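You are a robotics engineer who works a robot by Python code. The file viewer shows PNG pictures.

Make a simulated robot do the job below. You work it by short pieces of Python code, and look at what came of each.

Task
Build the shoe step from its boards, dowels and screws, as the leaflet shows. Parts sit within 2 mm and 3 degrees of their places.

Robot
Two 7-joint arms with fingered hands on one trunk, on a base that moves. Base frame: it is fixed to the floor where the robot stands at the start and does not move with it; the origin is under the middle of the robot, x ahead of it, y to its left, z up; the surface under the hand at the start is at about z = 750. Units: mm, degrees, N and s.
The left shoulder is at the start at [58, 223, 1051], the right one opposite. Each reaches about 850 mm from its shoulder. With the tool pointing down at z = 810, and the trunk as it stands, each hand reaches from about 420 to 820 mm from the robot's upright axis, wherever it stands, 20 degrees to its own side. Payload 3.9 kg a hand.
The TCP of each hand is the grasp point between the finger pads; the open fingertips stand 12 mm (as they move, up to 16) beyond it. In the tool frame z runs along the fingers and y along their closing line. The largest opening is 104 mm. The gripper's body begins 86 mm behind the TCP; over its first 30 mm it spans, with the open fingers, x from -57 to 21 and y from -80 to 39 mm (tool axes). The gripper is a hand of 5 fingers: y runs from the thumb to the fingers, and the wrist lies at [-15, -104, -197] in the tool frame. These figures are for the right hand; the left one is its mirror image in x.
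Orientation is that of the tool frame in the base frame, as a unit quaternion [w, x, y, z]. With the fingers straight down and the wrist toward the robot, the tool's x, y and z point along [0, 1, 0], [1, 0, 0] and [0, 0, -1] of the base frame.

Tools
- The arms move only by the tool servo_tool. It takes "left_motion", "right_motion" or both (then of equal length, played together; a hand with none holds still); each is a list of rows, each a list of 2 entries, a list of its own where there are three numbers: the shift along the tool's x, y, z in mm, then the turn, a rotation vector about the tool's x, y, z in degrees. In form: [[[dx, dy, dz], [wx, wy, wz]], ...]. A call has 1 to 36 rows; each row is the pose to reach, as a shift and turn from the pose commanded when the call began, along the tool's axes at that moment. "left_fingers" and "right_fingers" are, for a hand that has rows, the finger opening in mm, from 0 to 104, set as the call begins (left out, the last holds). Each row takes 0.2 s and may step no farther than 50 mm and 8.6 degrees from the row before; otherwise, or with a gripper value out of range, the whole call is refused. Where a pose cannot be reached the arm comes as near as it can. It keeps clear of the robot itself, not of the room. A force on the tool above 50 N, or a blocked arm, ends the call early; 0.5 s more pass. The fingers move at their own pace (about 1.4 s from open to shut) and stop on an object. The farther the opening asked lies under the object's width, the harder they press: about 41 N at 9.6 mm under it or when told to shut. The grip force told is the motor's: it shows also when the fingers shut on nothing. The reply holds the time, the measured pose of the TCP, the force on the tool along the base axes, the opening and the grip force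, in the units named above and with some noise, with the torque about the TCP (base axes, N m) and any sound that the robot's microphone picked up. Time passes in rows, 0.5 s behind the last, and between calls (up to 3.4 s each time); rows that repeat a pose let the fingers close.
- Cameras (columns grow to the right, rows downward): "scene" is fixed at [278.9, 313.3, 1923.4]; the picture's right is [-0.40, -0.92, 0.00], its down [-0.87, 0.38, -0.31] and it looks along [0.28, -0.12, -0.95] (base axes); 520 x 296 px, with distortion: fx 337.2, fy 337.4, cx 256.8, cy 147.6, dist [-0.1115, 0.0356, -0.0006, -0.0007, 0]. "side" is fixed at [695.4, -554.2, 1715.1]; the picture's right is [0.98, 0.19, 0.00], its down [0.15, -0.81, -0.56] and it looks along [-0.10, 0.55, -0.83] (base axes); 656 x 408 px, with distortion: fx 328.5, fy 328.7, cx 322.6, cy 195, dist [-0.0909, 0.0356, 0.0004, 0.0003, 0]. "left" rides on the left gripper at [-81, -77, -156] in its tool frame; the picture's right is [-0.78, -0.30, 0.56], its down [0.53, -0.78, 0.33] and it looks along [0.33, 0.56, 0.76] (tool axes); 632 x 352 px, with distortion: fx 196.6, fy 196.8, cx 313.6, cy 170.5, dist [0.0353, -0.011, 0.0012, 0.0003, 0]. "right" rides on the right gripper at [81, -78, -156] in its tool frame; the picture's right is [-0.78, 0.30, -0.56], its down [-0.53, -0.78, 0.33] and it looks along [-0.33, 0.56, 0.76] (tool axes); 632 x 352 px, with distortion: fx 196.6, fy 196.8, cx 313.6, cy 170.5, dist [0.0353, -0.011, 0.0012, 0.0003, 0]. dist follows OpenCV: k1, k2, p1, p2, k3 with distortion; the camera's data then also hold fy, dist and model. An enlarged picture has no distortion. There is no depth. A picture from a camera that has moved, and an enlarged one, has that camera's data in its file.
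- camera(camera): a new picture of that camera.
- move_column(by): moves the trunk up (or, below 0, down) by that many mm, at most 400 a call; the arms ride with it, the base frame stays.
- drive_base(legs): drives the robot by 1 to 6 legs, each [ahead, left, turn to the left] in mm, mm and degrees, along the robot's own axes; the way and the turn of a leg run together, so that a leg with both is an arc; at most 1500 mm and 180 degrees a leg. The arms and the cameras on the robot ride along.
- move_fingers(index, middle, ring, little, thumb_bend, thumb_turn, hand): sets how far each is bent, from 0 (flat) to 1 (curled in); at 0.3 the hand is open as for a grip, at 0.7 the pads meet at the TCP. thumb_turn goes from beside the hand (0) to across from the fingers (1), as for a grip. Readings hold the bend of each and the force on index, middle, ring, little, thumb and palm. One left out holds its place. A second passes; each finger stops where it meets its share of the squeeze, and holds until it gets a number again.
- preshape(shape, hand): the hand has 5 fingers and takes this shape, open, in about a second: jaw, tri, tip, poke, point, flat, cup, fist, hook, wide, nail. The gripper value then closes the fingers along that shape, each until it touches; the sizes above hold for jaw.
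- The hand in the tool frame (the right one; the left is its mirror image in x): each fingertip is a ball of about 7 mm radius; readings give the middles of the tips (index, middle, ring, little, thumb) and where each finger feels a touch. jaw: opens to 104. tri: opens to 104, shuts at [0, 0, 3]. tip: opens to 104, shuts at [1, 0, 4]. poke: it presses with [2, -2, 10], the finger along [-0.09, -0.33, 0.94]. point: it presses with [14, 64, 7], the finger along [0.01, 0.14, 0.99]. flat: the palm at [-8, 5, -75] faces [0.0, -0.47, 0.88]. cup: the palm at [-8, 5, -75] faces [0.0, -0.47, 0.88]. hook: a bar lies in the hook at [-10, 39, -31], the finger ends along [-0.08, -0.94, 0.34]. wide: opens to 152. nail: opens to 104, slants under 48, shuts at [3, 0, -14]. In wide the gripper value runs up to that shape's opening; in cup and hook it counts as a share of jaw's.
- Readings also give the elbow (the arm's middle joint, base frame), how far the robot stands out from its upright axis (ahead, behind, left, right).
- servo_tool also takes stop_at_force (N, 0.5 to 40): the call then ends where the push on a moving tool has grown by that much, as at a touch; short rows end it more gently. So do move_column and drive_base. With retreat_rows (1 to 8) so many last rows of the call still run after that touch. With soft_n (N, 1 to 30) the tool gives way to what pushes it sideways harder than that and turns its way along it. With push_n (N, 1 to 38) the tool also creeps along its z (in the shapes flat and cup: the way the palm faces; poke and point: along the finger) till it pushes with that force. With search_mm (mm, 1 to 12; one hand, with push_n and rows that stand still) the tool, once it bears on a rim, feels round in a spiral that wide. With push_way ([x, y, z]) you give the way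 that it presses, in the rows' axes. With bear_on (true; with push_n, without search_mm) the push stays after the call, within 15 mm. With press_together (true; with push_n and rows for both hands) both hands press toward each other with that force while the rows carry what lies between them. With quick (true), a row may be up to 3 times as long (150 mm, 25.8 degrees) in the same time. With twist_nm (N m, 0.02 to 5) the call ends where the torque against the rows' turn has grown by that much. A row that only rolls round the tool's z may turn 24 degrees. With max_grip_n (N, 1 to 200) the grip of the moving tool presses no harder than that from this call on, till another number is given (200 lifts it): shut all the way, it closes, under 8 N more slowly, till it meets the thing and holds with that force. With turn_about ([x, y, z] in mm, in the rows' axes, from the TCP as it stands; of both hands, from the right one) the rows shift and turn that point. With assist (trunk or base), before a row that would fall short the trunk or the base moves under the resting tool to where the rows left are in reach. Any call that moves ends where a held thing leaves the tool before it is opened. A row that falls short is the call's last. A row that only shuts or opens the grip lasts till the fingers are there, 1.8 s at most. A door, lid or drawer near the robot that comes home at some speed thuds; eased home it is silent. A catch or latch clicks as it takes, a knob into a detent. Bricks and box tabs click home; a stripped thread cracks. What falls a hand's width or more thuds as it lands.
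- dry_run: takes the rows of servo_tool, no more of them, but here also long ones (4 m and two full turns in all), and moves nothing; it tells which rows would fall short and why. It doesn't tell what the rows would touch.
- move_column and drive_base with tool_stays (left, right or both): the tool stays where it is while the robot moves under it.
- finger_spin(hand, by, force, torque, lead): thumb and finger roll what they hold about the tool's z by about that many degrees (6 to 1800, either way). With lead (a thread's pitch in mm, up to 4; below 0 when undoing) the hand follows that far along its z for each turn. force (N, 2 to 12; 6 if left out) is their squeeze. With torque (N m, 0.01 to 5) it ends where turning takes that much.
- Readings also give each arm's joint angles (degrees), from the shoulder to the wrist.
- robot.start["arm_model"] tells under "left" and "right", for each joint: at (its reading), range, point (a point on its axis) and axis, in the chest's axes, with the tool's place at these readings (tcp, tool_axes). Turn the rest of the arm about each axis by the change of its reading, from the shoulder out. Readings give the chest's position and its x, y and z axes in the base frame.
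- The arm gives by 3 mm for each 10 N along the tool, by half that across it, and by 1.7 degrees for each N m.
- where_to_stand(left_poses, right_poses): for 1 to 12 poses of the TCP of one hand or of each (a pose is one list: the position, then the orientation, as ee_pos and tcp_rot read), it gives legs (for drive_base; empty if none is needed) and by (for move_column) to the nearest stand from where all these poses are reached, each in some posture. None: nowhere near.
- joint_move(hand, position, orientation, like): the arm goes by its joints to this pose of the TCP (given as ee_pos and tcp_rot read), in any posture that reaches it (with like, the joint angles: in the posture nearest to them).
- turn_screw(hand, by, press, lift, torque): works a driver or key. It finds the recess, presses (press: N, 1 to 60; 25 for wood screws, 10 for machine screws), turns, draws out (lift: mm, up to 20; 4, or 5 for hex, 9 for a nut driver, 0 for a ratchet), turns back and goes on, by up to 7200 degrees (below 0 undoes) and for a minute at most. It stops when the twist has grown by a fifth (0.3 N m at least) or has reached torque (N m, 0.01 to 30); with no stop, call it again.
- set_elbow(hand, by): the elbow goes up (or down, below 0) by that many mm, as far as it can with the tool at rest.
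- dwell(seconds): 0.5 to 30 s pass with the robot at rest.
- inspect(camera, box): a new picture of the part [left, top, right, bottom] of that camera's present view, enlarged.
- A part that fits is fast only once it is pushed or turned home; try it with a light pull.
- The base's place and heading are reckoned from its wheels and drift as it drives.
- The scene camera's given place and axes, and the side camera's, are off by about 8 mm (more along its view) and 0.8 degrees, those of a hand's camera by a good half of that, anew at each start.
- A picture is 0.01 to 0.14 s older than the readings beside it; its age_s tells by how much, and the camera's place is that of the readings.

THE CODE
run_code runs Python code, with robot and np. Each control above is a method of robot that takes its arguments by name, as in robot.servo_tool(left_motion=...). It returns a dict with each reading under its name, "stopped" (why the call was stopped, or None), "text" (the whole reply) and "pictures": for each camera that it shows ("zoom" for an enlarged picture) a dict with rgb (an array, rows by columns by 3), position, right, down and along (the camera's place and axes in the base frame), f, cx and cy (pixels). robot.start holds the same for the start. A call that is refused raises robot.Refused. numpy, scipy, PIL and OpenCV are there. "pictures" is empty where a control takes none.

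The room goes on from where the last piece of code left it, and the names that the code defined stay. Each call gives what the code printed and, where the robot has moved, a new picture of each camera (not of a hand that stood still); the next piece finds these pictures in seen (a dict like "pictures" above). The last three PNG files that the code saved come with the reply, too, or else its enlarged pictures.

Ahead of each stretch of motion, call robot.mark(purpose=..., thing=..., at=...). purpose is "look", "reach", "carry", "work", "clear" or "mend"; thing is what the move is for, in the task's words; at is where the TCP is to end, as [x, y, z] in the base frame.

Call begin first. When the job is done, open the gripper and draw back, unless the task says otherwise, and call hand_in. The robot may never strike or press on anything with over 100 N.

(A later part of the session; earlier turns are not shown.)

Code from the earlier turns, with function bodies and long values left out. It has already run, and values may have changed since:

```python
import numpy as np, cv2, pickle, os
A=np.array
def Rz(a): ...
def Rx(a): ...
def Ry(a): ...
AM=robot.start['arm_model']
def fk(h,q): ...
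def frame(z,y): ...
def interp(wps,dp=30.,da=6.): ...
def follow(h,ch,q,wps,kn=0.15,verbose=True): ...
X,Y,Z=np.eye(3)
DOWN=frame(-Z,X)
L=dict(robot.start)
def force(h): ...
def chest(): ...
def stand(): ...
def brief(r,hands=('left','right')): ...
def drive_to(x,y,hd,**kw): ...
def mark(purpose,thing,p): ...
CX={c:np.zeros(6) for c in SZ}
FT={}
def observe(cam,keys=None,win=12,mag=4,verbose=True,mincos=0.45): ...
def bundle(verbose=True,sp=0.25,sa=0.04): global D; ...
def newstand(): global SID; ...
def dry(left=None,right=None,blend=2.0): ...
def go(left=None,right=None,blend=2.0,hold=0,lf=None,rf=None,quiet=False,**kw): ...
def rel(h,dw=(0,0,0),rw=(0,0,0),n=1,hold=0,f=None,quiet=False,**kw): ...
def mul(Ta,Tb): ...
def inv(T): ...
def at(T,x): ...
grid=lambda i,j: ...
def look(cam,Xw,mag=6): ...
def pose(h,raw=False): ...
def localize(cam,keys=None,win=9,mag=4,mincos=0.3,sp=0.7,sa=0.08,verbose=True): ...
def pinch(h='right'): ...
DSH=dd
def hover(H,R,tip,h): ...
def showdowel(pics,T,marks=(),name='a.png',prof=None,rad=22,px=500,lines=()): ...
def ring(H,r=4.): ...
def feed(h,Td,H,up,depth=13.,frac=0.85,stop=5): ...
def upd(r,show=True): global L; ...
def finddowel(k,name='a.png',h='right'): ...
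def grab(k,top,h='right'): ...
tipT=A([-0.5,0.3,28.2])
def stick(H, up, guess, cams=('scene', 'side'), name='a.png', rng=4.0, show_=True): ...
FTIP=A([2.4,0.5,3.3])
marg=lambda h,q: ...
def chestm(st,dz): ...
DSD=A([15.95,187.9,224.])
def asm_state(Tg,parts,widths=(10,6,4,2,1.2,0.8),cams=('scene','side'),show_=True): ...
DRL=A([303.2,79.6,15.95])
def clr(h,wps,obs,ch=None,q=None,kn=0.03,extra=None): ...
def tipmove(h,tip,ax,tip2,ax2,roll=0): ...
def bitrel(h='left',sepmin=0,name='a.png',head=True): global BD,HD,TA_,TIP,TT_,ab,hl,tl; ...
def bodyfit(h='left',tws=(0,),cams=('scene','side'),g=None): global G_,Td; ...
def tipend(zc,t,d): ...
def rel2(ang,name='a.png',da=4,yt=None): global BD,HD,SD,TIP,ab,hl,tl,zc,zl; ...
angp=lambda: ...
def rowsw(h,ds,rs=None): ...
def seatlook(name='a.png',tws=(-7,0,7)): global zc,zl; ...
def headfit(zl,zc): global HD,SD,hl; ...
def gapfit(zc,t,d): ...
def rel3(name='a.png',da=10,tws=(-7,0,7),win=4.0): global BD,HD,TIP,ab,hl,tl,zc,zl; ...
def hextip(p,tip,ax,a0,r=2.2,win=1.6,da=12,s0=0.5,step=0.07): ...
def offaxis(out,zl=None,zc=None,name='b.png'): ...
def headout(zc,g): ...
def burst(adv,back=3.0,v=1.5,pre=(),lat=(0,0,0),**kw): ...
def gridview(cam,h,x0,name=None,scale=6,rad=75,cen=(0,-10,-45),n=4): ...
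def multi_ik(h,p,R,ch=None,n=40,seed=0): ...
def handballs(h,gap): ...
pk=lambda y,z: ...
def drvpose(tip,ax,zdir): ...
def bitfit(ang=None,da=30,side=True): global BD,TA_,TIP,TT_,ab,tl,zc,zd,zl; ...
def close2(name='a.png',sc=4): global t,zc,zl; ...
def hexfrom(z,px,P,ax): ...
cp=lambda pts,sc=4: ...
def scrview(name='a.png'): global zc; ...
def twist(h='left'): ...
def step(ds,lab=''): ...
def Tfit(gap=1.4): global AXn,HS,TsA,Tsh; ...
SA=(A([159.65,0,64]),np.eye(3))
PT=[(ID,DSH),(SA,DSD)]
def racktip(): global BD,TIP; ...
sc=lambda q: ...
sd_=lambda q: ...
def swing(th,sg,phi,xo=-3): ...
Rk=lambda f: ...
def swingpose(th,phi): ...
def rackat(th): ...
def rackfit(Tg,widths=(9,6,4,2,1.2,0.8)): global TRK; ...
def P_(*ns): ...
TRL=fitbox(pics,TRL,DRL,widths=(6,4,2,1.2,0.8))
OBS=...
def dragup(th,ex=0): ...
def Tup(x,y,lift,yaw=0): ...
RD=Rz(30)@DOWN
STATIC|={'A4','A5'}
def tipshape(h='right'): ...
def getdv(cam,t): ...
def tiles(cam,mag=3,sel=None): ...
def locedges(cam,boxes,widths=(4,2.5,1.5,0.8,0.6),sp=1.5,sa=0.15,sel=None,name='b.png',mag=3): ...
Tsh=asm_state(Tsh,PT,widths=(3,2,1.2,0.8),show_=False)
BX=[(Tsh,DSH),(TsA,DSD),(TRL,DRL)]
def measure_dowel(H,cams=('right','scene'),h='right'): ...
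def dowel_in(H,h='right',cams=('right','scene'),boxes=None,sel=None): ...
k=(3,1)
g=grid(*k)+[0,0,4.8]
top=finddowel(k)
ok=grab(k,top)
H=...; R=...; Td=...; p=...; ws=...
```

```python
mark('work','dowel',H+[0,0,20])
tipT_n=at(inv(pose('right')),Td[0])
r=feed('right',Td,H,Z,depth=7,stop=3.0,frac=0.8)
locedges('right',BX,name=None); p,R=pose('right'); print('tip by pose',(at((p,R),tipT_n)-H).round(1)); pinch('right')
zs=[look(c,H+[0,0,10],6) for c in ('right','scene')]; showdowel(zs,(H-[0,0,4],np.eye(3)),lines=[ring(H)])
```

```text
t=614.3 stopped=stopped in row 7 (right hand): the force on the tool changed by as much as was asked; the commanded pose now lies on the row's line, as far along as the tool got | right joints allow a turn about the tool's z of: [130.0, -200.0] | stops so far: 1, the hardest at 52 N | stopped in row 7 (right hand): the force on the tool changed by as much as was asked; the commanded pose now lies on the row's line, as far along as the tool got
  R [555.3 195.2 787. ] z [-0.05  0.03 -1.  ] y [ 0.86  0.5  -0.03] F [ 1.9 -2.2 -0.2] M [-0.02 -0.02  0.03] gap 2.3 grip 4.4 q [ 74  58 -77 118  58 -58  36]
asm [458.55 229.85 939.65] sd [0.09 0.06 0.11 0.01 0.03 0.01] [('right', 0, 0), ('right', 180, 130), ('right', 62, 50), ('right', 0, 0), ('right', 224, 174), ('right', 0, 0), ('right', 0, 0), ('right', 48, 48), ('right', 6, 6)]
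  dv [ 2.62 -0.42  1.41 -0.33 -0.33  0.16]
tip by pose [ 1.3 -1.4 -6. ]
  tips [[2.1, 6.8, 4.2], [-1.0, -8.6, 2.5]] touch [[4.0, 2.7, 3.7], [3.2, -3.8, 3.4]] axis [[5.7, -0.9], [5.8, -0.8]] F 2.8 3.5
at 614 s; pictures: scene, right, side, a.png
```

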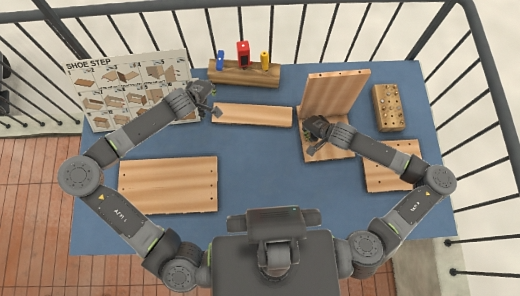

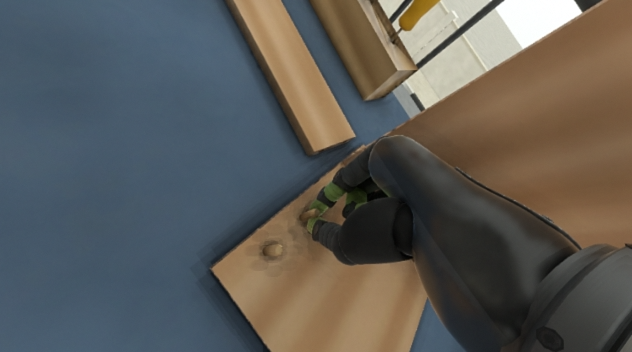

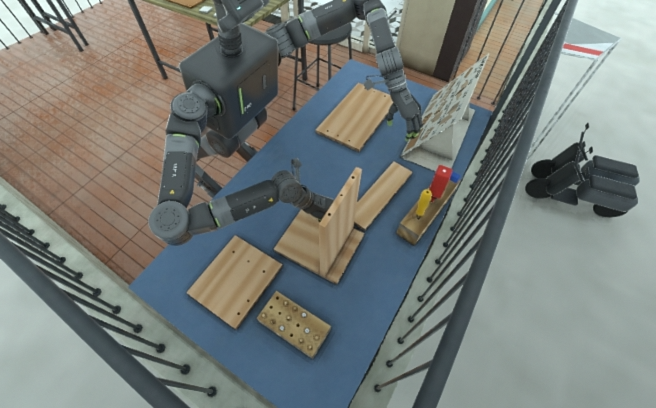

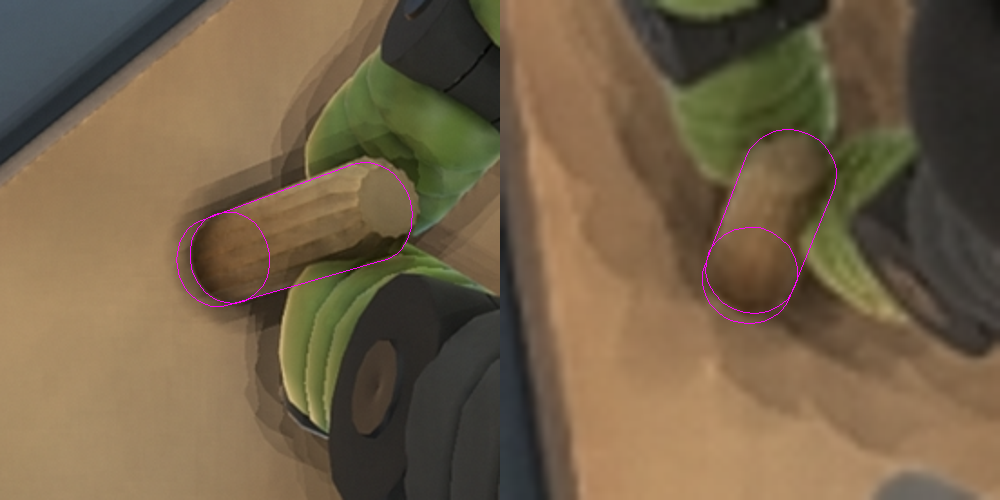

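```python
RP=Rz(35)@Ry(-19)@DOWN; ft=(FTIP+A([0.5,12.9,5.8]))/2
def pokepose(H,s,hgt,R=None,h='right'):
    R=RP if R is None else R; return H+[0,0,s+7+hgt]-R@(ft*[1 if h=='right' else -1,1,1]),R
p,R=pose('right')
w4=pokepose(FT['A4'],26,14); w5=pokepose(FT['A5'],26,14)
ws=[(p+[0,0,1],R,0.5),(p+[0,0,28],R,14),w4]
q=clr('right',ws+[pokepose(FT['A4'],20,0),w4,w5,pokepose(FT['A5'],20,0)],{'shelf':(Tsh,DSH)},extra=tipshape())
mark('reach','dowel',w4[0])
r=go(right=ws,rf=18)
r=upd(robot.preshape(shape='poke',hand='right'),False); print(L['right_fingertips'])
locedges('right',BX,name=None)
s4=stick(FT['A4'],Z,26,cams=('right','scene'))
print((at(pose('right'),L['right_fingertips'][0])-FT['A4']).round(1))
```

```text
err 0.0 marg 7 {'shelf': 17} rail 147 end [ 54  74 -71 135  26 -35  49]
t=618.2 stopped=None | right joints allow a turn about the tool's z of: [120.0, -10.0] | stops so far: 1, the hardest at 52 N
  R [544.5 193.1 814.6] z [ 0.27  0.19 -0.94] y [0.77 0.55 0.33] F [-0.3  1.1 -0.5] M [0.   0.02 0.03] gap 17.1 grip 0.0 q [ 63  70 -73 129  37 -36  42]
[[0.7, 6.4, 5.1], [-9.1, -3.1, -44.5], [-24.5, -7.5, -49.6], [-38.9, -9.1, -57.1], [9.8, 0.1, -37.4]]
asm [401.71 196.5  928.24] sd [0.06 0.04 0.11 0.01 0.02 0.01] [('right', 7, 5), ('right', 205, 168), ('right', 34, 34), ('right', 0, 0), ('right', 237, 185), ('right', 0, 0), ('right', 7, 7), ('right', 78, 75), ('right', 7, 3)]
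  dv [ 2.44 -0.98 -0.17 -0.37 -0.2   0.12]
  sticks out 22.9 [22.8, 29.9]
[-1.1 -0.7 46.7]
at 620 s; pictures: scene, right, side, a.png
```

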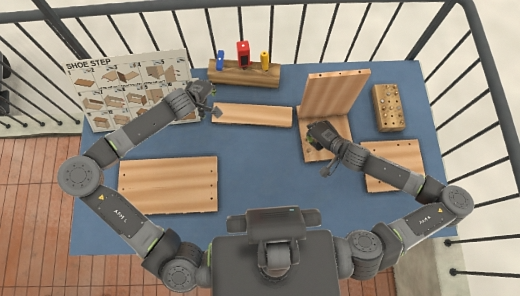

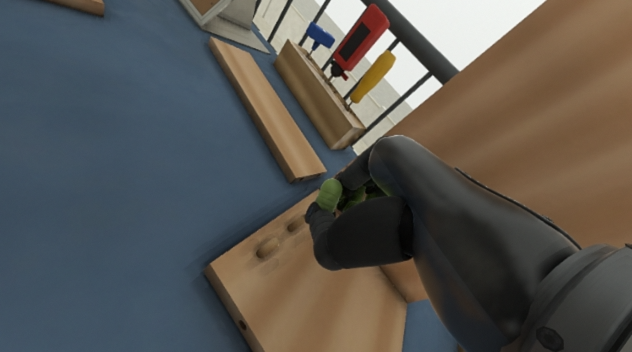

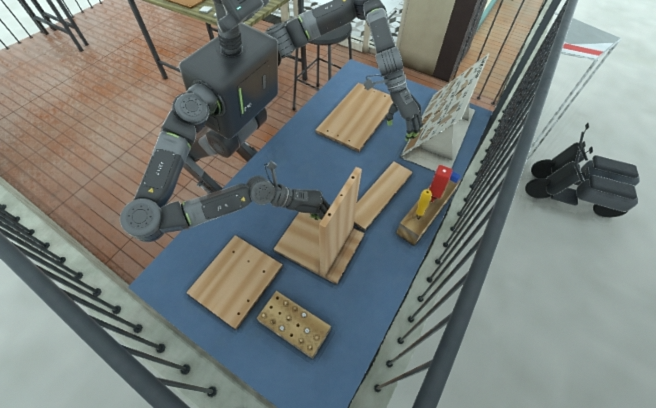

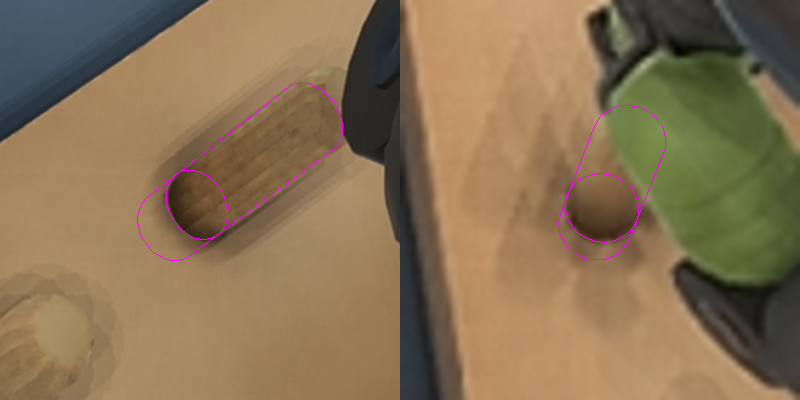

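```python
def press2(H,s,h='right',fmax=35,hold=10,boxes=None):
    p,R=pose(h); f_=(FTIP*[1 if h=='right' else -1,1,1]+A(L[h+'_fingertips'][0]))/2; e=H+Z*(s+8.5)-at((p,R),f_); print('  offset',e.round(1))
    off=p-pose(h,True)[0]
    if np.linalg.norm(e)>1: go(**{h:[(p+e*[1,1,0.5],R,8),(p+e,R,8)]},blend=1,quiet=True)
    p,R=pose(h); way=[float(v) for v in R.T@(-Z)]
    r=rel(h,n=1,hold=hold,push_n=fmax,push_way=way,quiet=True); print('  ',r['stopped'],'F',force(h).round(1),'tip over face',(at(pose(h,True),L[h+'_fingertips'][0])+off-H).round(1),L[h+'_fingertips'][0],L.get(h+'_touch',[None])[0] if L.get(h+'_touch') else None)
mark('work','dowel',FT['A4']+[0,0,28])
press2(FT['A4'],26)
zs=[look(c,FT['A4']+[0,0,15],6) for c in ('right','scene','side')]; showdowel(zs,(FT['A4']-[0,0,10],np.eye(3)),lines=[ring(FT['A4'])])
```

```text
offset [  4.1   1.7 -12.1]
   None F [-5.8 -6.3 34.1] tip over face [-3.9 -0.4 24.6] [1.8, -0.7, 2.8] [1.9, 3.4, 9.6]
at 624 s; pictures: scene, right, side, a.png
```

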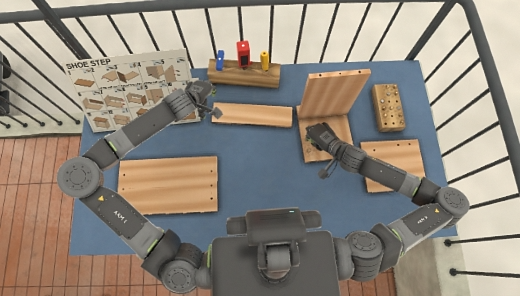

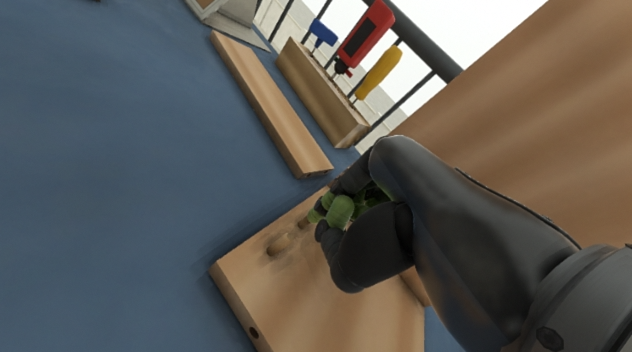

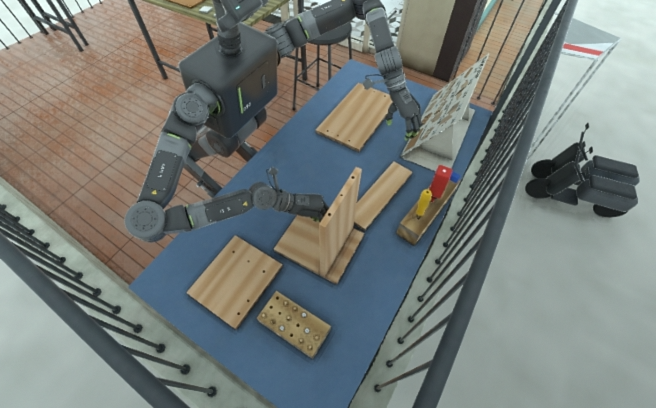

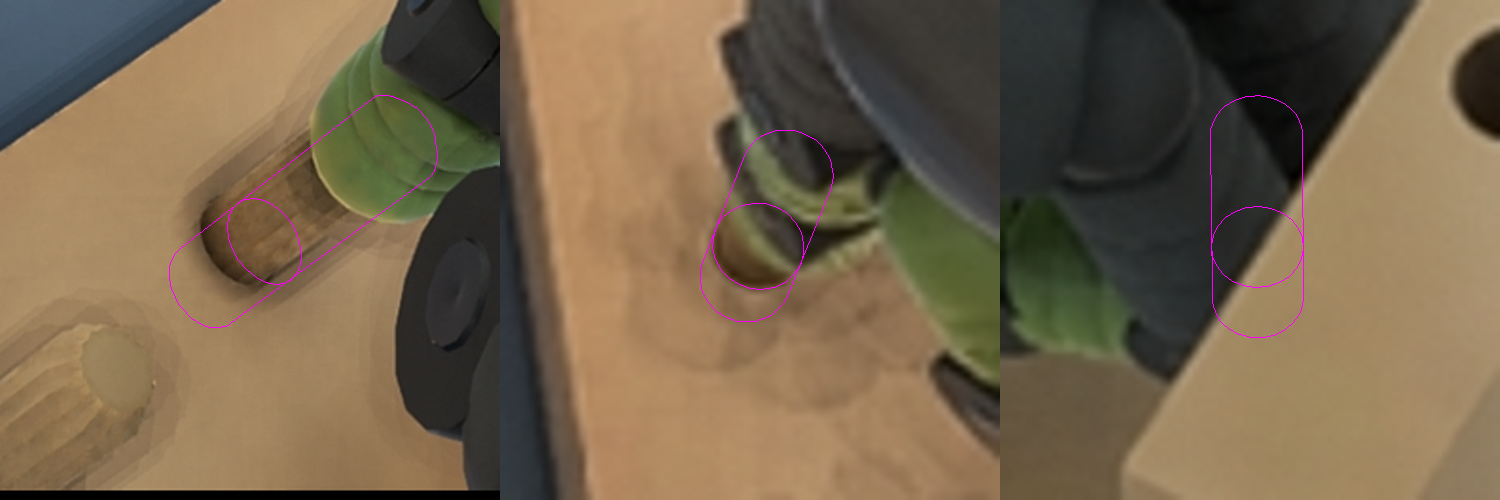

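```python
P_('rowsw')
d=FT['A5']-FT['A4']; mark('reach','dowel',FT['A5']+[0,0,40])
def relw(h,ds,rs=None,**kw):
    p,R=pose(h); rs=rs or [(0,0,0)]*len(ds)
    rows=[[[float(v) for v in R.T@A(a,float)],[float(v) for v in R.T@A(b,float)]] for a,b in zip(ds,rs)]
    f=kw.pop('f',None)
    if f is not None: kw[h+'_fingers']=f
    q=kw.pop('quiet',False); r=upd(robot.servo_tool(**{h+'_motion':rows},**kw),False)
    if not q: brief(r,[h])
    return r
r=relw('right',[(0,0,12),(0,0,26),(0,0,36)]+[d*f+[0,0,38] for f in (.25,.6,.9,1,1)])
locedges('right',BX,name=None)
s4=stick(FT['A4'],Z,20,cams=('right',))
print((at(pose('right'),L['right_fingertips'][0])-FT['A5']).round(1),L['right_fingertips'][0])
```

```text
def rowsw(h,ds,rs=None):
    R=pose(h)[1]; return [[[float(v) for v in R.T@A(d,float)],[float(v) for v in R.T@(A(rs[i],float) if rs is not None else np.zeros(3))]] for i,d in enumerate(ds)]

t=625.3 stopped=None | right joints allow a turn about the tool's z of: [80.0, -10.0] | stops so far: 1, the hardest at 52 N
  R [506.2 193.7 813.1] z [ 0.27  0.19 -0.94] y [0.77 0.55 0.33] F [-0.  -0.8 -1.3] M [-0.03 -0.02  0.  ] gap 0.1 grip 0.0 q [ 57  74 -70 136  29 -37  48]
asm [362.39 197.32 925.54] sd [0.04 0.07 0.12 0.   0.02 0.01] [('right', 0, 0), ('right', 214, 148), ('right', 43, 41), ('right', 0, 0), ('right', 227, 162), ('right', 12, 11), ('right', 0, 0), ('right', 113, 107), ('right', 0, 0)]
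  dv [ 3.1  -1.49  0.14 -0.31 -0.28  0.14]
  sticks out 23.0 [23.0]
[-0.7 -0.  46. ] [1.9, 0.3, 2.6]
at 625 s; pictures: scene, right, side, a.png
```

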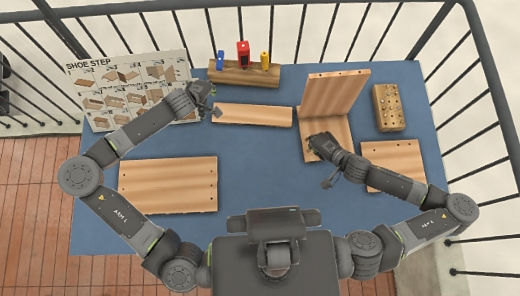

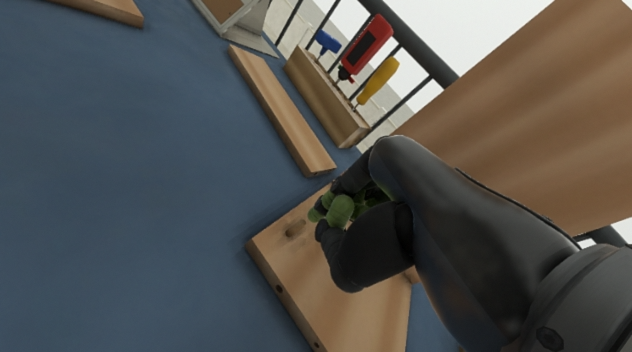

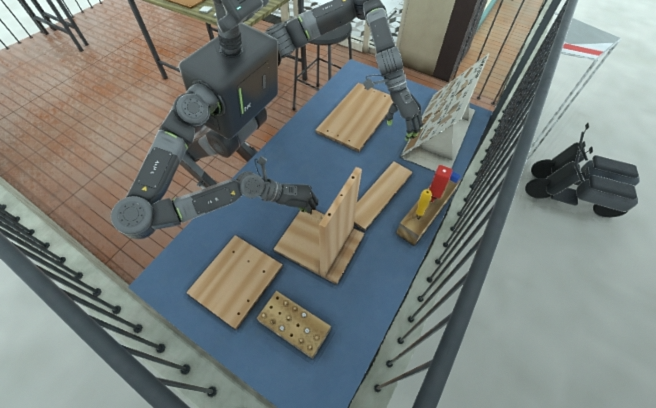

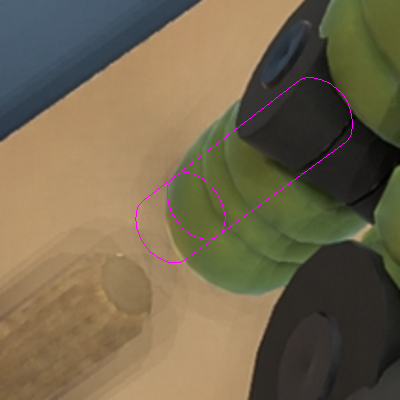

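```python
mark('work','dowel',FT['A5']+[0,0,28])
press2(FT['A5']+[1.2,0.6,0],26)
mark('clear','dowel',FT['A5']+[0,-60,90])
r=relw('right',[(0,0,12),(0,0,28),(0,-6,44),(2,-22,60),(6,-50,74),(12,-85,84),(18,-120,90),(22,-145,92),(24,-155,92)])
s5=stick(FT['A5'],Z,20,name='a.png'); s4=stick(FT['A4'],Z,20,name='b.png')
```

```text
offset [  1.9   0.3 -11.2]
   None F [-1.4 -2.9 33.9] tip over face [-0.5  1.2 22.9] [1.9, 0.3, 2.6] [2.4, -0.5, 5.9]
t=631.4 stopped=None | right joints allow a turn about the tool's z of: [0.0, 0.0] | stops so far: 1, the hardest at 52 N
  R [531.3  37.6 864.4] z [ 0.27  0.19 -0.94] y [0.77 0.55 0.33] F [ 0.5 -0.5  0.6] M [ 0.01 -0.02  0.01] gap 0.1 grip 0.1 q [ 63  95 -68 121 101 -22 -19]
  sticks out 17.1 [16.0, 17.8]
  sticks out 17.3 [17.8, 17.2]
at 631 s; pictures: scene, right, side, a.png, b.png
```

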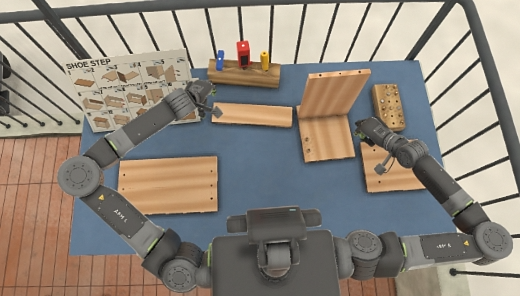

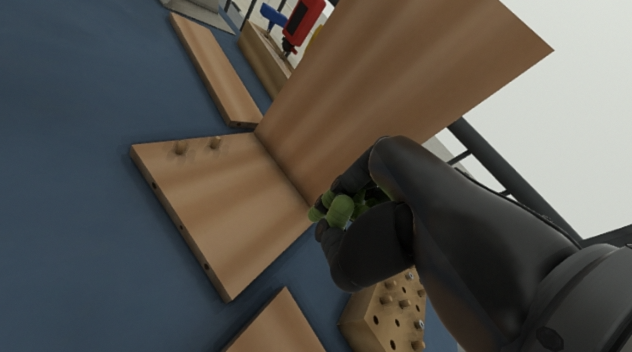

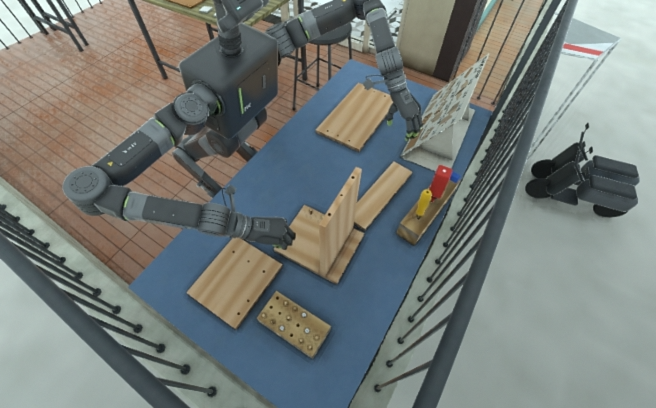

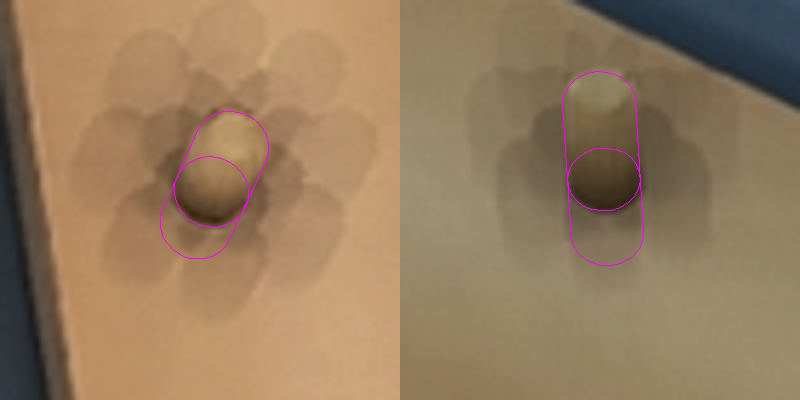

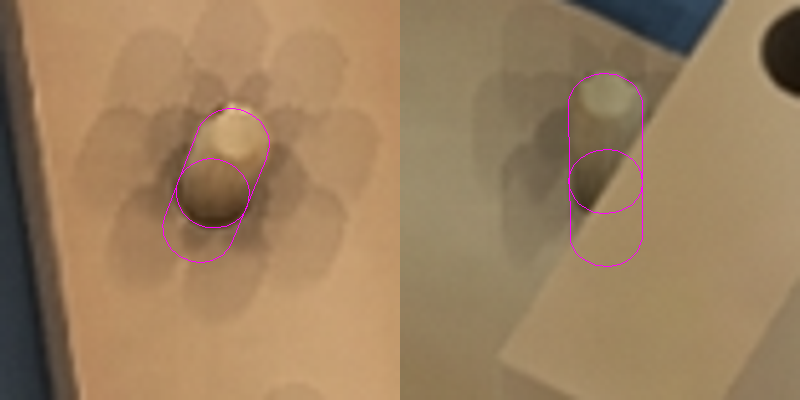

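```python
STATIC-={'A4','A5'}
Tsh=asm_state(Tsh,PT,widths=(3,2,1.2,0.8),show_=False); TsA=mul(Tsh,SA); yawT=np.degrees(np.arctan2(-Tsh[1][1,2],-Tsh[1][0,2])); print(Tsh[0],yawT)
print(AM['left']['range'],AM['right']['range'])
def evalseq(h,ch,q,ps,kn=0.03):
    pts=interp(ps,25,8); w,log=follow(h,ch,q,[ps[0]]*6+pts,kn,verbose=False); log=log[6:]
    err=max(np.linalg.norm(ch[0]+ch[1]@fk(h,q_)[0]-P[0]) for q_,P in zip(log,pts))
    return round(err,1),round(min(marg(h,q_) for q_ in log)),log[-1]
Xs,Ys=460,280
RTD=frame(A([1.,0,0]),A([0,-1.,0]))
for st in [(0,250,0),(20,270,0),(-20,230,0),(0,220,0),(0,280,0)]:
  for dz in (60,110,160):
    ch=chestm(st,dz); out=[]
    for tl in (0,10):
        R1=Rz(yawT)@Rx(-tl)@DOWN; p1=Tsh[0]*[1,1,0]+[0,0,1019]; R3=Rz(-90-yawT)@R1; p3=A([Xs,Ys,1019])
        e=evalseq('left',ch,L['left_joint angles'],[(A([560,450,1050]),Rz(-20)@DOWN),(p1+[0,0,80],R1),(p1,R1),(p3,R3),(p3+[0,0,80],R3)]); out.append(e[:2])
    e2=evalseq('left',ch,e[2],[(p3+[0,0,80],R3),(A([620,420,1050]),Rz(-20)@DOWN),(A([668,393,764]),Rz(-7)@DOWN),(A([640,420,960]),Rz(-7)@DOWN),(A([Xs+76,Ys+117,960]),RTD),(A([Xs+76,Ys+117,918]),RTD)]); out.append(e2[:2])
    e3=evalseq('right',ch,L['right_joint angles'],[(A([470,-60,950]),RP),(A([480,150,1130]),RP),(A([Xs+76,Ys+117,1100]),RP),(A([Xs+76,Ys+117,1075]),RP)]); out.append(e3[:2])
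    e4=evalseq('right',ch,e3[2],[(A([Xs+76,Ys+117,1120]),RP),(A([500,100,1120]),RD),(grid(1,2),RD),(grid(2,0),RD),(A([500,100,1120]),RD),(A([Xs+76,Ys+139,1095]),RD),(A([Xs-60,Ys,1095]),RD)]); out.append(e4[:2])
    print(st,dz,out,e4[2].round().astype(int))
```

```text
asm [650.67 126.28 918.17] sd [0.01 0.01 0.02 0.01 0.   0.01] [('scene', 575, 527), ('side', 538, 401)]
[650.67 126.28 918.17] 2.82161611828506
[[-66.0, 170.0], [-23.0, 147.0], [-147.0, 147.0], [2.0, 144.0], [-164.0, 164.0], [-115.0, 115.0], [-172.0, 172.0]] [[-66.0, 170.0], [-23.0, 147.0], [-147.0, 147.0], [2.0, 144.0], [-164.0, 164.0], [-115.0, 115.0], [-172.0, 172.0]]
(0, 250, 0) 60 [(np.float64(5.3), 3), (np.float64(0.0), 9), (np.float64(0.0), 19), (np.float64(0.0), 20), (np.float64(0.0), 17)] [117  23 -78 113  83 -84  64]
(0, 250, 0) 110 [(np.float64(5.6), 3), (np.float64(0.0), 9), (np.float64(0.0), 27), (np.float64(0.0), 21), (np.float64(0.0), 17)] [105  23 -79 115  74 -83  64]
(0, 250, 0) 160 [(np.float64(7.9), 3), (np.float64(0.0), 7), (np.float64(0.0), 28), (np.float64(0.0), 24), (np.float64(0.1), 8)] [ 92  23 -79 116  65 -82  63]
(20, 270, 0) 60 [(np.float64(5.4), 3), (np.float64(0.0), 9), (np.float64(0.0), 15), (np.float64(0.0), 17), (np.float64(0.0), 22)] [118  27 -77 119  85 -84  66]
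(20, 270, 0) 110 [(np.float64(5.4), 3), (np.float64(0.0), 9), (np.float64(0.0), 23), (np.float64(0.0), 18), (np.float64(0.0), 22)] [106  27 -79 121  76 -83  66]
(20, 270, 0) 160 [(np.float64(7.4), 3), (np.float64(0.0), 7), (np.float64(0.0), 32), (np.float64(0.0), 20), (np.float64(0.0), 22)] [ 93  27 -79 121  66 -83  65]
(-20, 230, 0) 60 [(np.float64(6.4), 3), (np.float64(0.0), 9), (np.float64(0.0), 23), (np.float64(0.0), 23), (np.float64(0.0), 11)] [116  19 -78 108  81 -83  62]
(-20, 230, 0) 110 [(np.float64(6.9), 3), (np.float64(0.0), 8), (np.float64(0.0), 30), (np.float64(0.0), 25), (np.float64(0.0), 11)] [104  19 -79 109  73 -82  62]
(-20, 230, 0) 160 [(np.float64(9.7), 3), (np.float64(0.1), 3), (np.float64(132.5), 3), (np.float64(0.0), 25), (np.float64(115.4), 3)] [ 101  -20 -101    5  119  -95   -7]
(0, 220, 0) 60 [(np.float64(0.0), 7), (np.float64(0.0), 17), (np.float64(0.0), 19), (np.float64(0.0), 19), (np.float64(0.0), 11)] [117  18 -79 110  82 -84  66]
(0, 220, 0) 110 [(np.float64(0.0), 7), (np.float64(0.0), 16), (np.float64(0.0), 27), (np.float64(0.0), 20), (np.float64(0.0), 11)] [106  18 -80 112  74 -82  66]
(0, 220, 0) 160 [(np.float64(0.0), 4), (np.float64(0.0), 15), (np.float64(0.0), 30), (np.float64(0.0), 23), (np.float64(0.0), 11)] [ 93  18 -81 112  64 -82  65]
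(0, 280, 0) 60 [(np.float64(16.5), 3), (np.float64(3.1), 3), (np.float64(0.0), 19), (np.float64(0.0), 22), (np.float64(0.0), 23)] [116  28 -77 117  84 -84  62]
(0, 280, 0) 110 [(np.float64(18.2), 3), (np.float64(3.5), 3), (np.float64(0.0), 27), (np.float64(0.0), 23), (np.float64(0.0), 23)] [104  29 -78 119  75 -83  62]
(0, 280, 0) 160 [(np.float64(21.8), 3), (np.float64(6.1), 3), (np.float64(0.0), 25), (np.float64(0.0), 24), (np.float64(130.2), 3)] [ 101  -20  -94    5  108 -101   -7]
at 631 s; pictures: 2655_zoom.png, 2656_zoom.png, 2657_zoom.png
```

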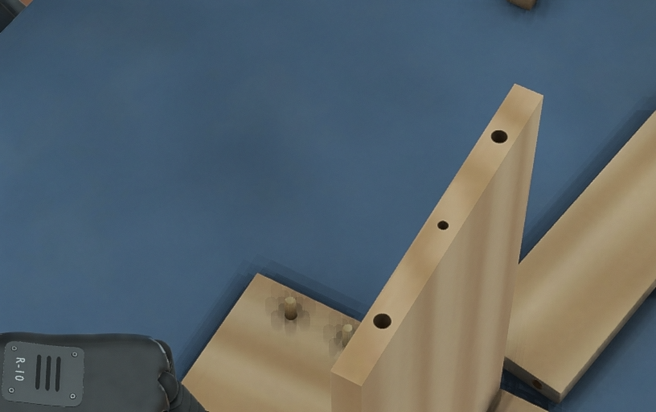

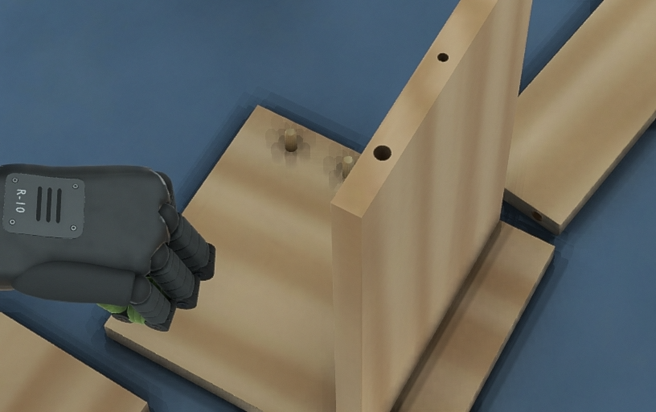

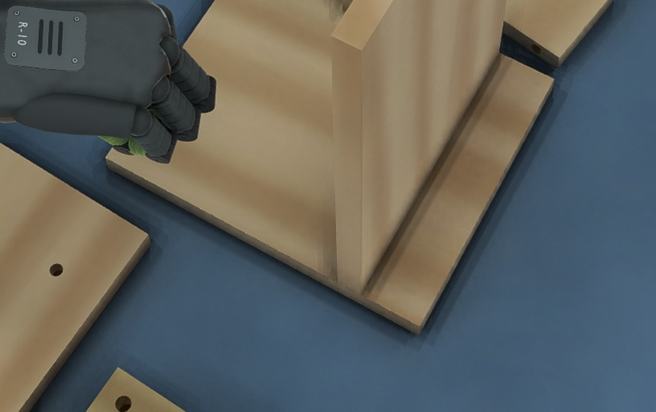

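```python
mark('reach','shelf',A([651,126,1100]))
r=upd(robot.move_column(by=90))
r=drive_to(20,245,0)
newstand()
observe('left',win=16,mincos=0.3); observe('right',win=16,mincos=0.3)
print(chest()[0].round(1),chestm(stand(),110)[0].round(1))
```

```text
t=633.1 stopped=None | stops so far: 1, the hardest at 52 N
  L [ 640.5  539.8 1019.9] z [-0.  0. -1.] y [ 0.94 -0.34 -0.  ] F [-0.1 -0.5 -0.3] M [ 0.    0.   -0.02] gap 71.6 grip 0.0 q [ 86  45 -71  98  68 -73  31]
  R [532.4  40.  954. ] z [ 0.27  0.19 -0.94] y [0.77 0.55 0.33] F [0.  0.5 0. ] M [-0.01  0.02  0.  ] gap 0.1 grip 0.0 q [ 48  89 -57 116 100 -25 -18]
t=634.8 stopped=None | stops so far: 1, the hardest at 52 N
  L [ 575.   417.9 1021.5] z [ 0.  0. -1.] y [ 0.94 -0.35  0.  ] F [-0.1  0.3  0.2] M [-0.02  0.   -0.03] gap 71.6 grip 0.0 q [ 86  45 -71  98  68 -73  31]
  R [462.5 -79.8 954.5] z [ 0.27  0.19 -0.94] y [0.78 0.53 0.33] F [ 0.3 -0.7 -0.1] M [-0.03 -0.04  0.02] gap 0.1 grip 0.1 q [ 48  89 -57 116 100 -25 -18]
stand [ 17.71 244.97  -0.18]

    B1 [-1.42  2.52  0.  ] d8.0 e0.04;    B2 [-1.29  2.54  0.  ] d7.5 e0.04;    B3 [-1.16  2.56  0.  ] d8.0 e0.03;    B4 [-1.56  2.71  0.  ] d8.0 e0.03;    B5 [-1.61  2.85  0.  ] d8.0 e0.03;
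[   0.4  246.6 1167. ] [   1.   245.  1168.8]
at 635 s; pictures: scene, right, left, side, 2665_zoom.png, 2666_zoom.png, 2667_zoom.png
```

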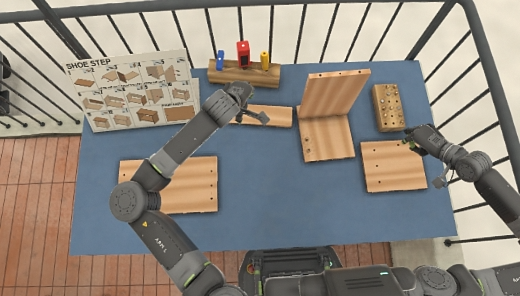

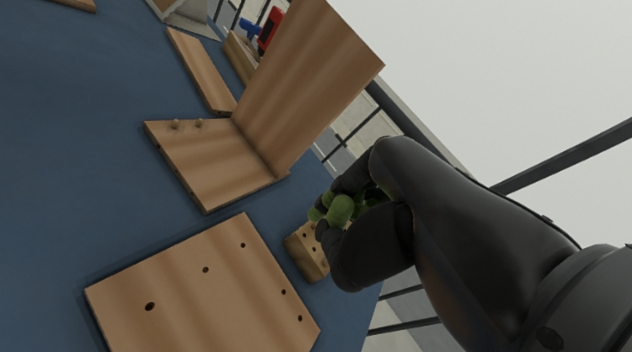

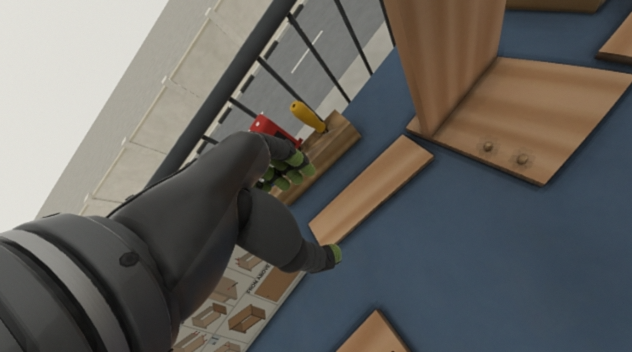

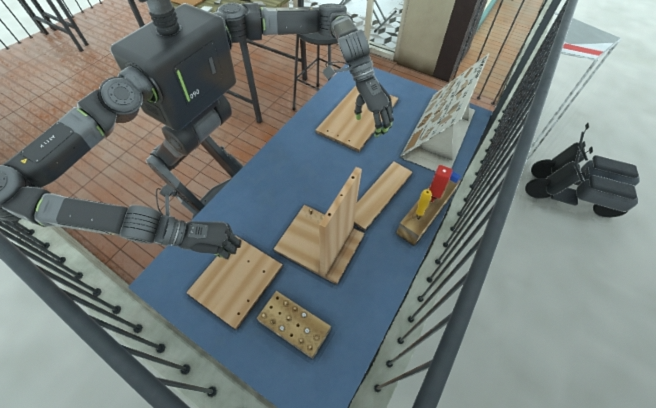

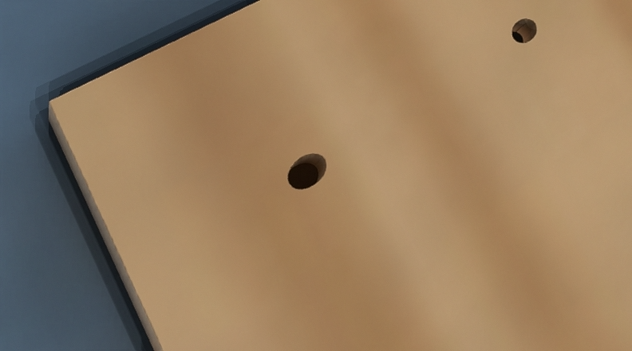

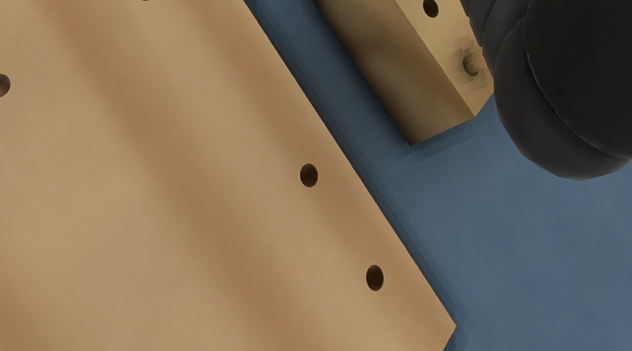

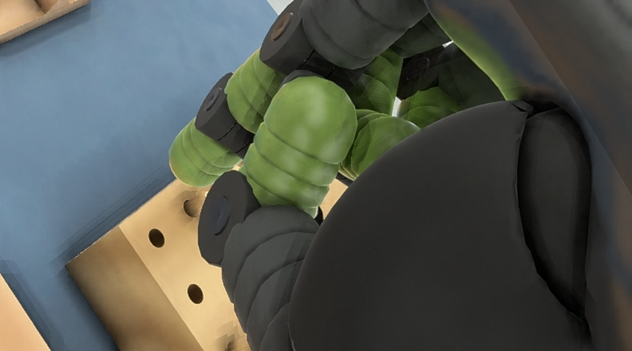

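```python
cx_old={k:v.copy() for k,v in CX.items()}
bundle(verbose=1); print({k:(CX[k]-cx_old[k]).round(2) for k in CX})
Tsh=asm_state(Tsh,PT,widths=(3,2,1.2,0.8),show_=False); TsA=mul(Tsh,SA); BX=[(Tsh,DSH),(TsA,DSD),(TRL,DRL)]
locedges('left',BX,widths=(6,4,2.5,1.5,0.8),sp=2.5,sa=0.25); print(pose('left')[0]-pose('left',True)[0])
R1=Rz(yawT)@Rx(-12)@Rz(-6)@DOWN; p1=at(Tsh,[-151.6+50,0,0]); print(p1)
wl=[(A([600,330,1110]),Rz(-12)@Rx(-6)@DOWN),(p1+[0,22,85],R1),(p1+[0,10,48],R1,20)]
clr('left',wl+[(p1,R1)],{'shelf':(Tsh,DSH),**OBS},extra=handballs('left',60))
R3=Rz(-90-yawT)@R1; p3=A([Xs,Ys,p1[2]])
clr('left',wl+[(p1,R1),(p1+[0,0,30],R1),(p3+[0,0,30],R3),(p3,R3),(p3+[0,0,85],R3)],OBS,extra=handballs('left',60))
dry(left=wl+[(p1,R1),(p1+[0,0,30],R1),(p3+[0,0,30],R3),(p3,R3),(p3+[0,0,85],R3)])
```

```text
cost 612.5 ZB 766.14 +-0.20 D [ 1.07 -1.88  0.07]
  scene [ -1.16  -3.49 -18.85   0.36  -0.21   0.81] +- [0.52 0.57 0.4  0.02 0.02 0.04]
  side [-2.7   1.88  8.74  0.22 -0.22  0.06] +- [0.55 0.31 0.36 0.01 0.03 0.03]
  left [ 0.09 -0.47  0.18 -0.09 -0.2  -0.4 ] +- [0.17 0.18 0.24 0.02 0.02 0.02]
  right [-4.02 -4.66 10.46  0.04 -0.15  0.78] +- [0.21 0.19 0.26 0.02 0.02 0.02]
   right 6 587.1 3 rms 0.05 max 0.09 [ 1.42  1.04 -0.27 -0.07  0.07  0.01]
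   right 6 589.1 3 rms 0.05 max 0.08 [ 0.24  1.41 -0.06 -0.05  0.01 -0.01]
   right 6 589.8 3 rms 0.05 max 0.06 [ 2.13  0.58  0.19 -0.03  0.07 -0.01]
   right 6 604.8 2 rms 0.06 max 0.08 [ 0.58  0.54  0.28 -0.02  0.03  0.01]
   right 6 605.9 2 rms 0.09 max 0.14 [ 1.08 -0.24  0.6   0.02  0.02 -0.02]
   right 7 634.8 5 rms 0.04 max 0.10 [ 0.72  0.2   0.06 -0.02  0.08 -0.14]
{'scene': array([-0.01, -0.01, -0.01,  0.  , -0.  ,  0.  ]), 'side': array([ 0.01, -0.  , -0.01,  0.  ,  0.  ,  0.  ]), 'left': array([-0.01, -0.01,  0.  ,  0.  , -0.  ,  0.  ]), 'right': array([0.  , 0.  , 0.01, 0.  , 0.  , 0.  ])}
asm [650.7  126.33 918.24] sd [0.01 0.01 0.02 0.01 0.   0.01] [('scene', 575, 534), ('side', 568, 417)]
asm [ 474.69  366.81 1177.59] sd [0.14 0.1  0.09 0.01 0.02 0.01] [('left', 0, 0), ('left', 116, 106), ('left', 130, 124), ('left', 0, 0), ('left', 306, 224), ('left', 223, 208), ('left', 0, 0), ('left', 40, 20), ('left', 0, 0)]
  dv [ 0.05  0.79  0.56 -0.01 -0.1  -0.04]
[ 0.06  0.85 -0.56]
[ 650.69  126.38 1019.84]
  err 0.0 marg 20 {'shelf': -34, 'leaf': 212, 'rack': 243, 'key': 227, 'yel': 196, 'drv': 184} rail 266 end [ 93  -3 -81  54  59 -67  62]
  err 0.0 marg 19 {'leaf': 212, 'rack': 243, 'key': 227, 'yel': 196, 'drv': 184} rail 266 end [ 91  25 -63  80 116 -91 -31]
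rows 29 every row is in reach
left fingertips at the last pose, as now bent (base frame): [[506.0, 59.0, 1103.0], [521.0, 52.0, 1100.0], [537.0, 45.0, 1100.0], [550.0, 36.0, 1110.0], [550.0, 134.0, 1101.0]]
at 635 s; pictures: scene, side, b.png
```

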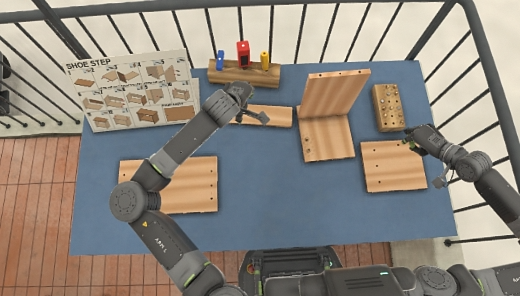

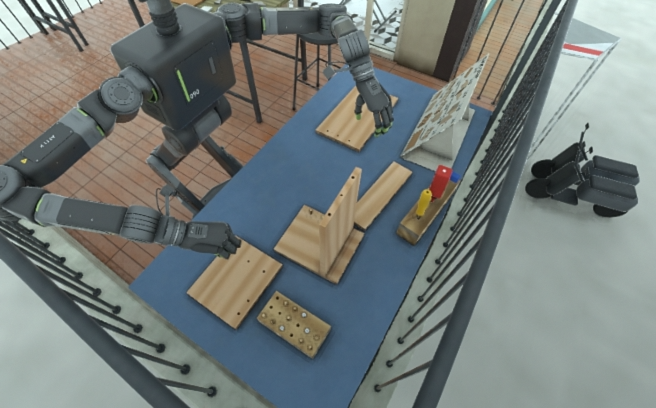

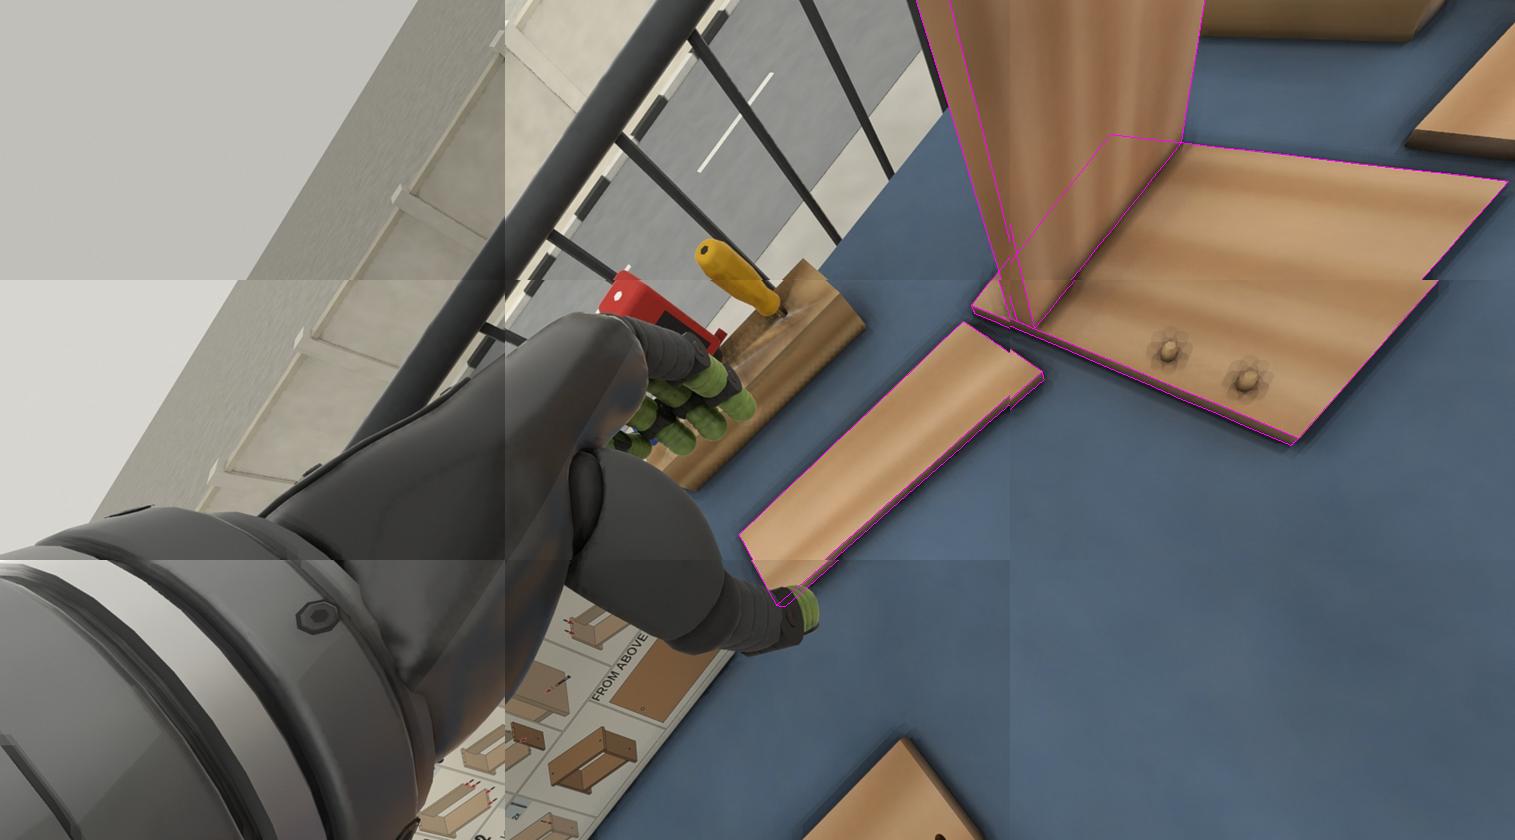

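```python
mark('reach','shelf',p1)
wl=[(A([600,330,1110]),Rz(-12)@Rx(-6)@DOWN),(p1+[0,30,88],R1),(p1+[0,15,72],R1,20)]
r=go(left=wl,lf=56,max_grip_n=200,hold=2)
print(L['left_shape'],L['left_fingertips'])
locedges('left',BX,name=None); print(pose('left')[0]-pose('left',True)[0]); print(at(inv(Tsh),at(pose('left'),L['left_fingertips'])).round(1))
```

```text
t=638.0 stopped=None | left joints allow a turn about the tool's z of: [70.0, -30.0] | stops so far: 1, the hardest at 52 N
  L [ 652.4  140.1 1091. ] z [ 0.01 -0.2  -0.98] y [ 1.   -0.06  0.02] F [-0.4 -0.5 -0.6] M [0.01 0.   0.03] gap 55.2 grip 0.0 q [100  -3 -77  52  64 -72  57]
jaw [[-5.7, 33.3, 3.9], [12.1, 35.3, 3.6], [26.7, 35.2, 0.3], [42.2, 37.6, -11.7], [0.3, -36.1, 2.8]]
asm [ 570.34   96.88 1258.47] sd [0.07 0.07 0.06 0.01 0.01 0.  ] [('left', 0, 0), ('left', 0, 0), ('left', 0, 0), ('left', 0, 0), ('left', 165, 162), ('left', 7, 7), ('left', 0, 0), ('left', 338, 327), ('left', 89, 82)]
  dv [ 0.37  0.09 -0.43 -0.03 -0.06 -0.07]
[-0.47 -0.16  0.19]
[[-170.9   -3.7  -34.4]
 [-167.6  -20.9  -38.3]
 [-167.9  -35.8  -39.7]
 [-176.5  -53.1  -43.7]
 [-169.5  -16.9   34. ]]
at 638 s; pictures: scene, left, side, 2694_zoom.png, 2695_zoom.png, 2696_zoom.png
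```

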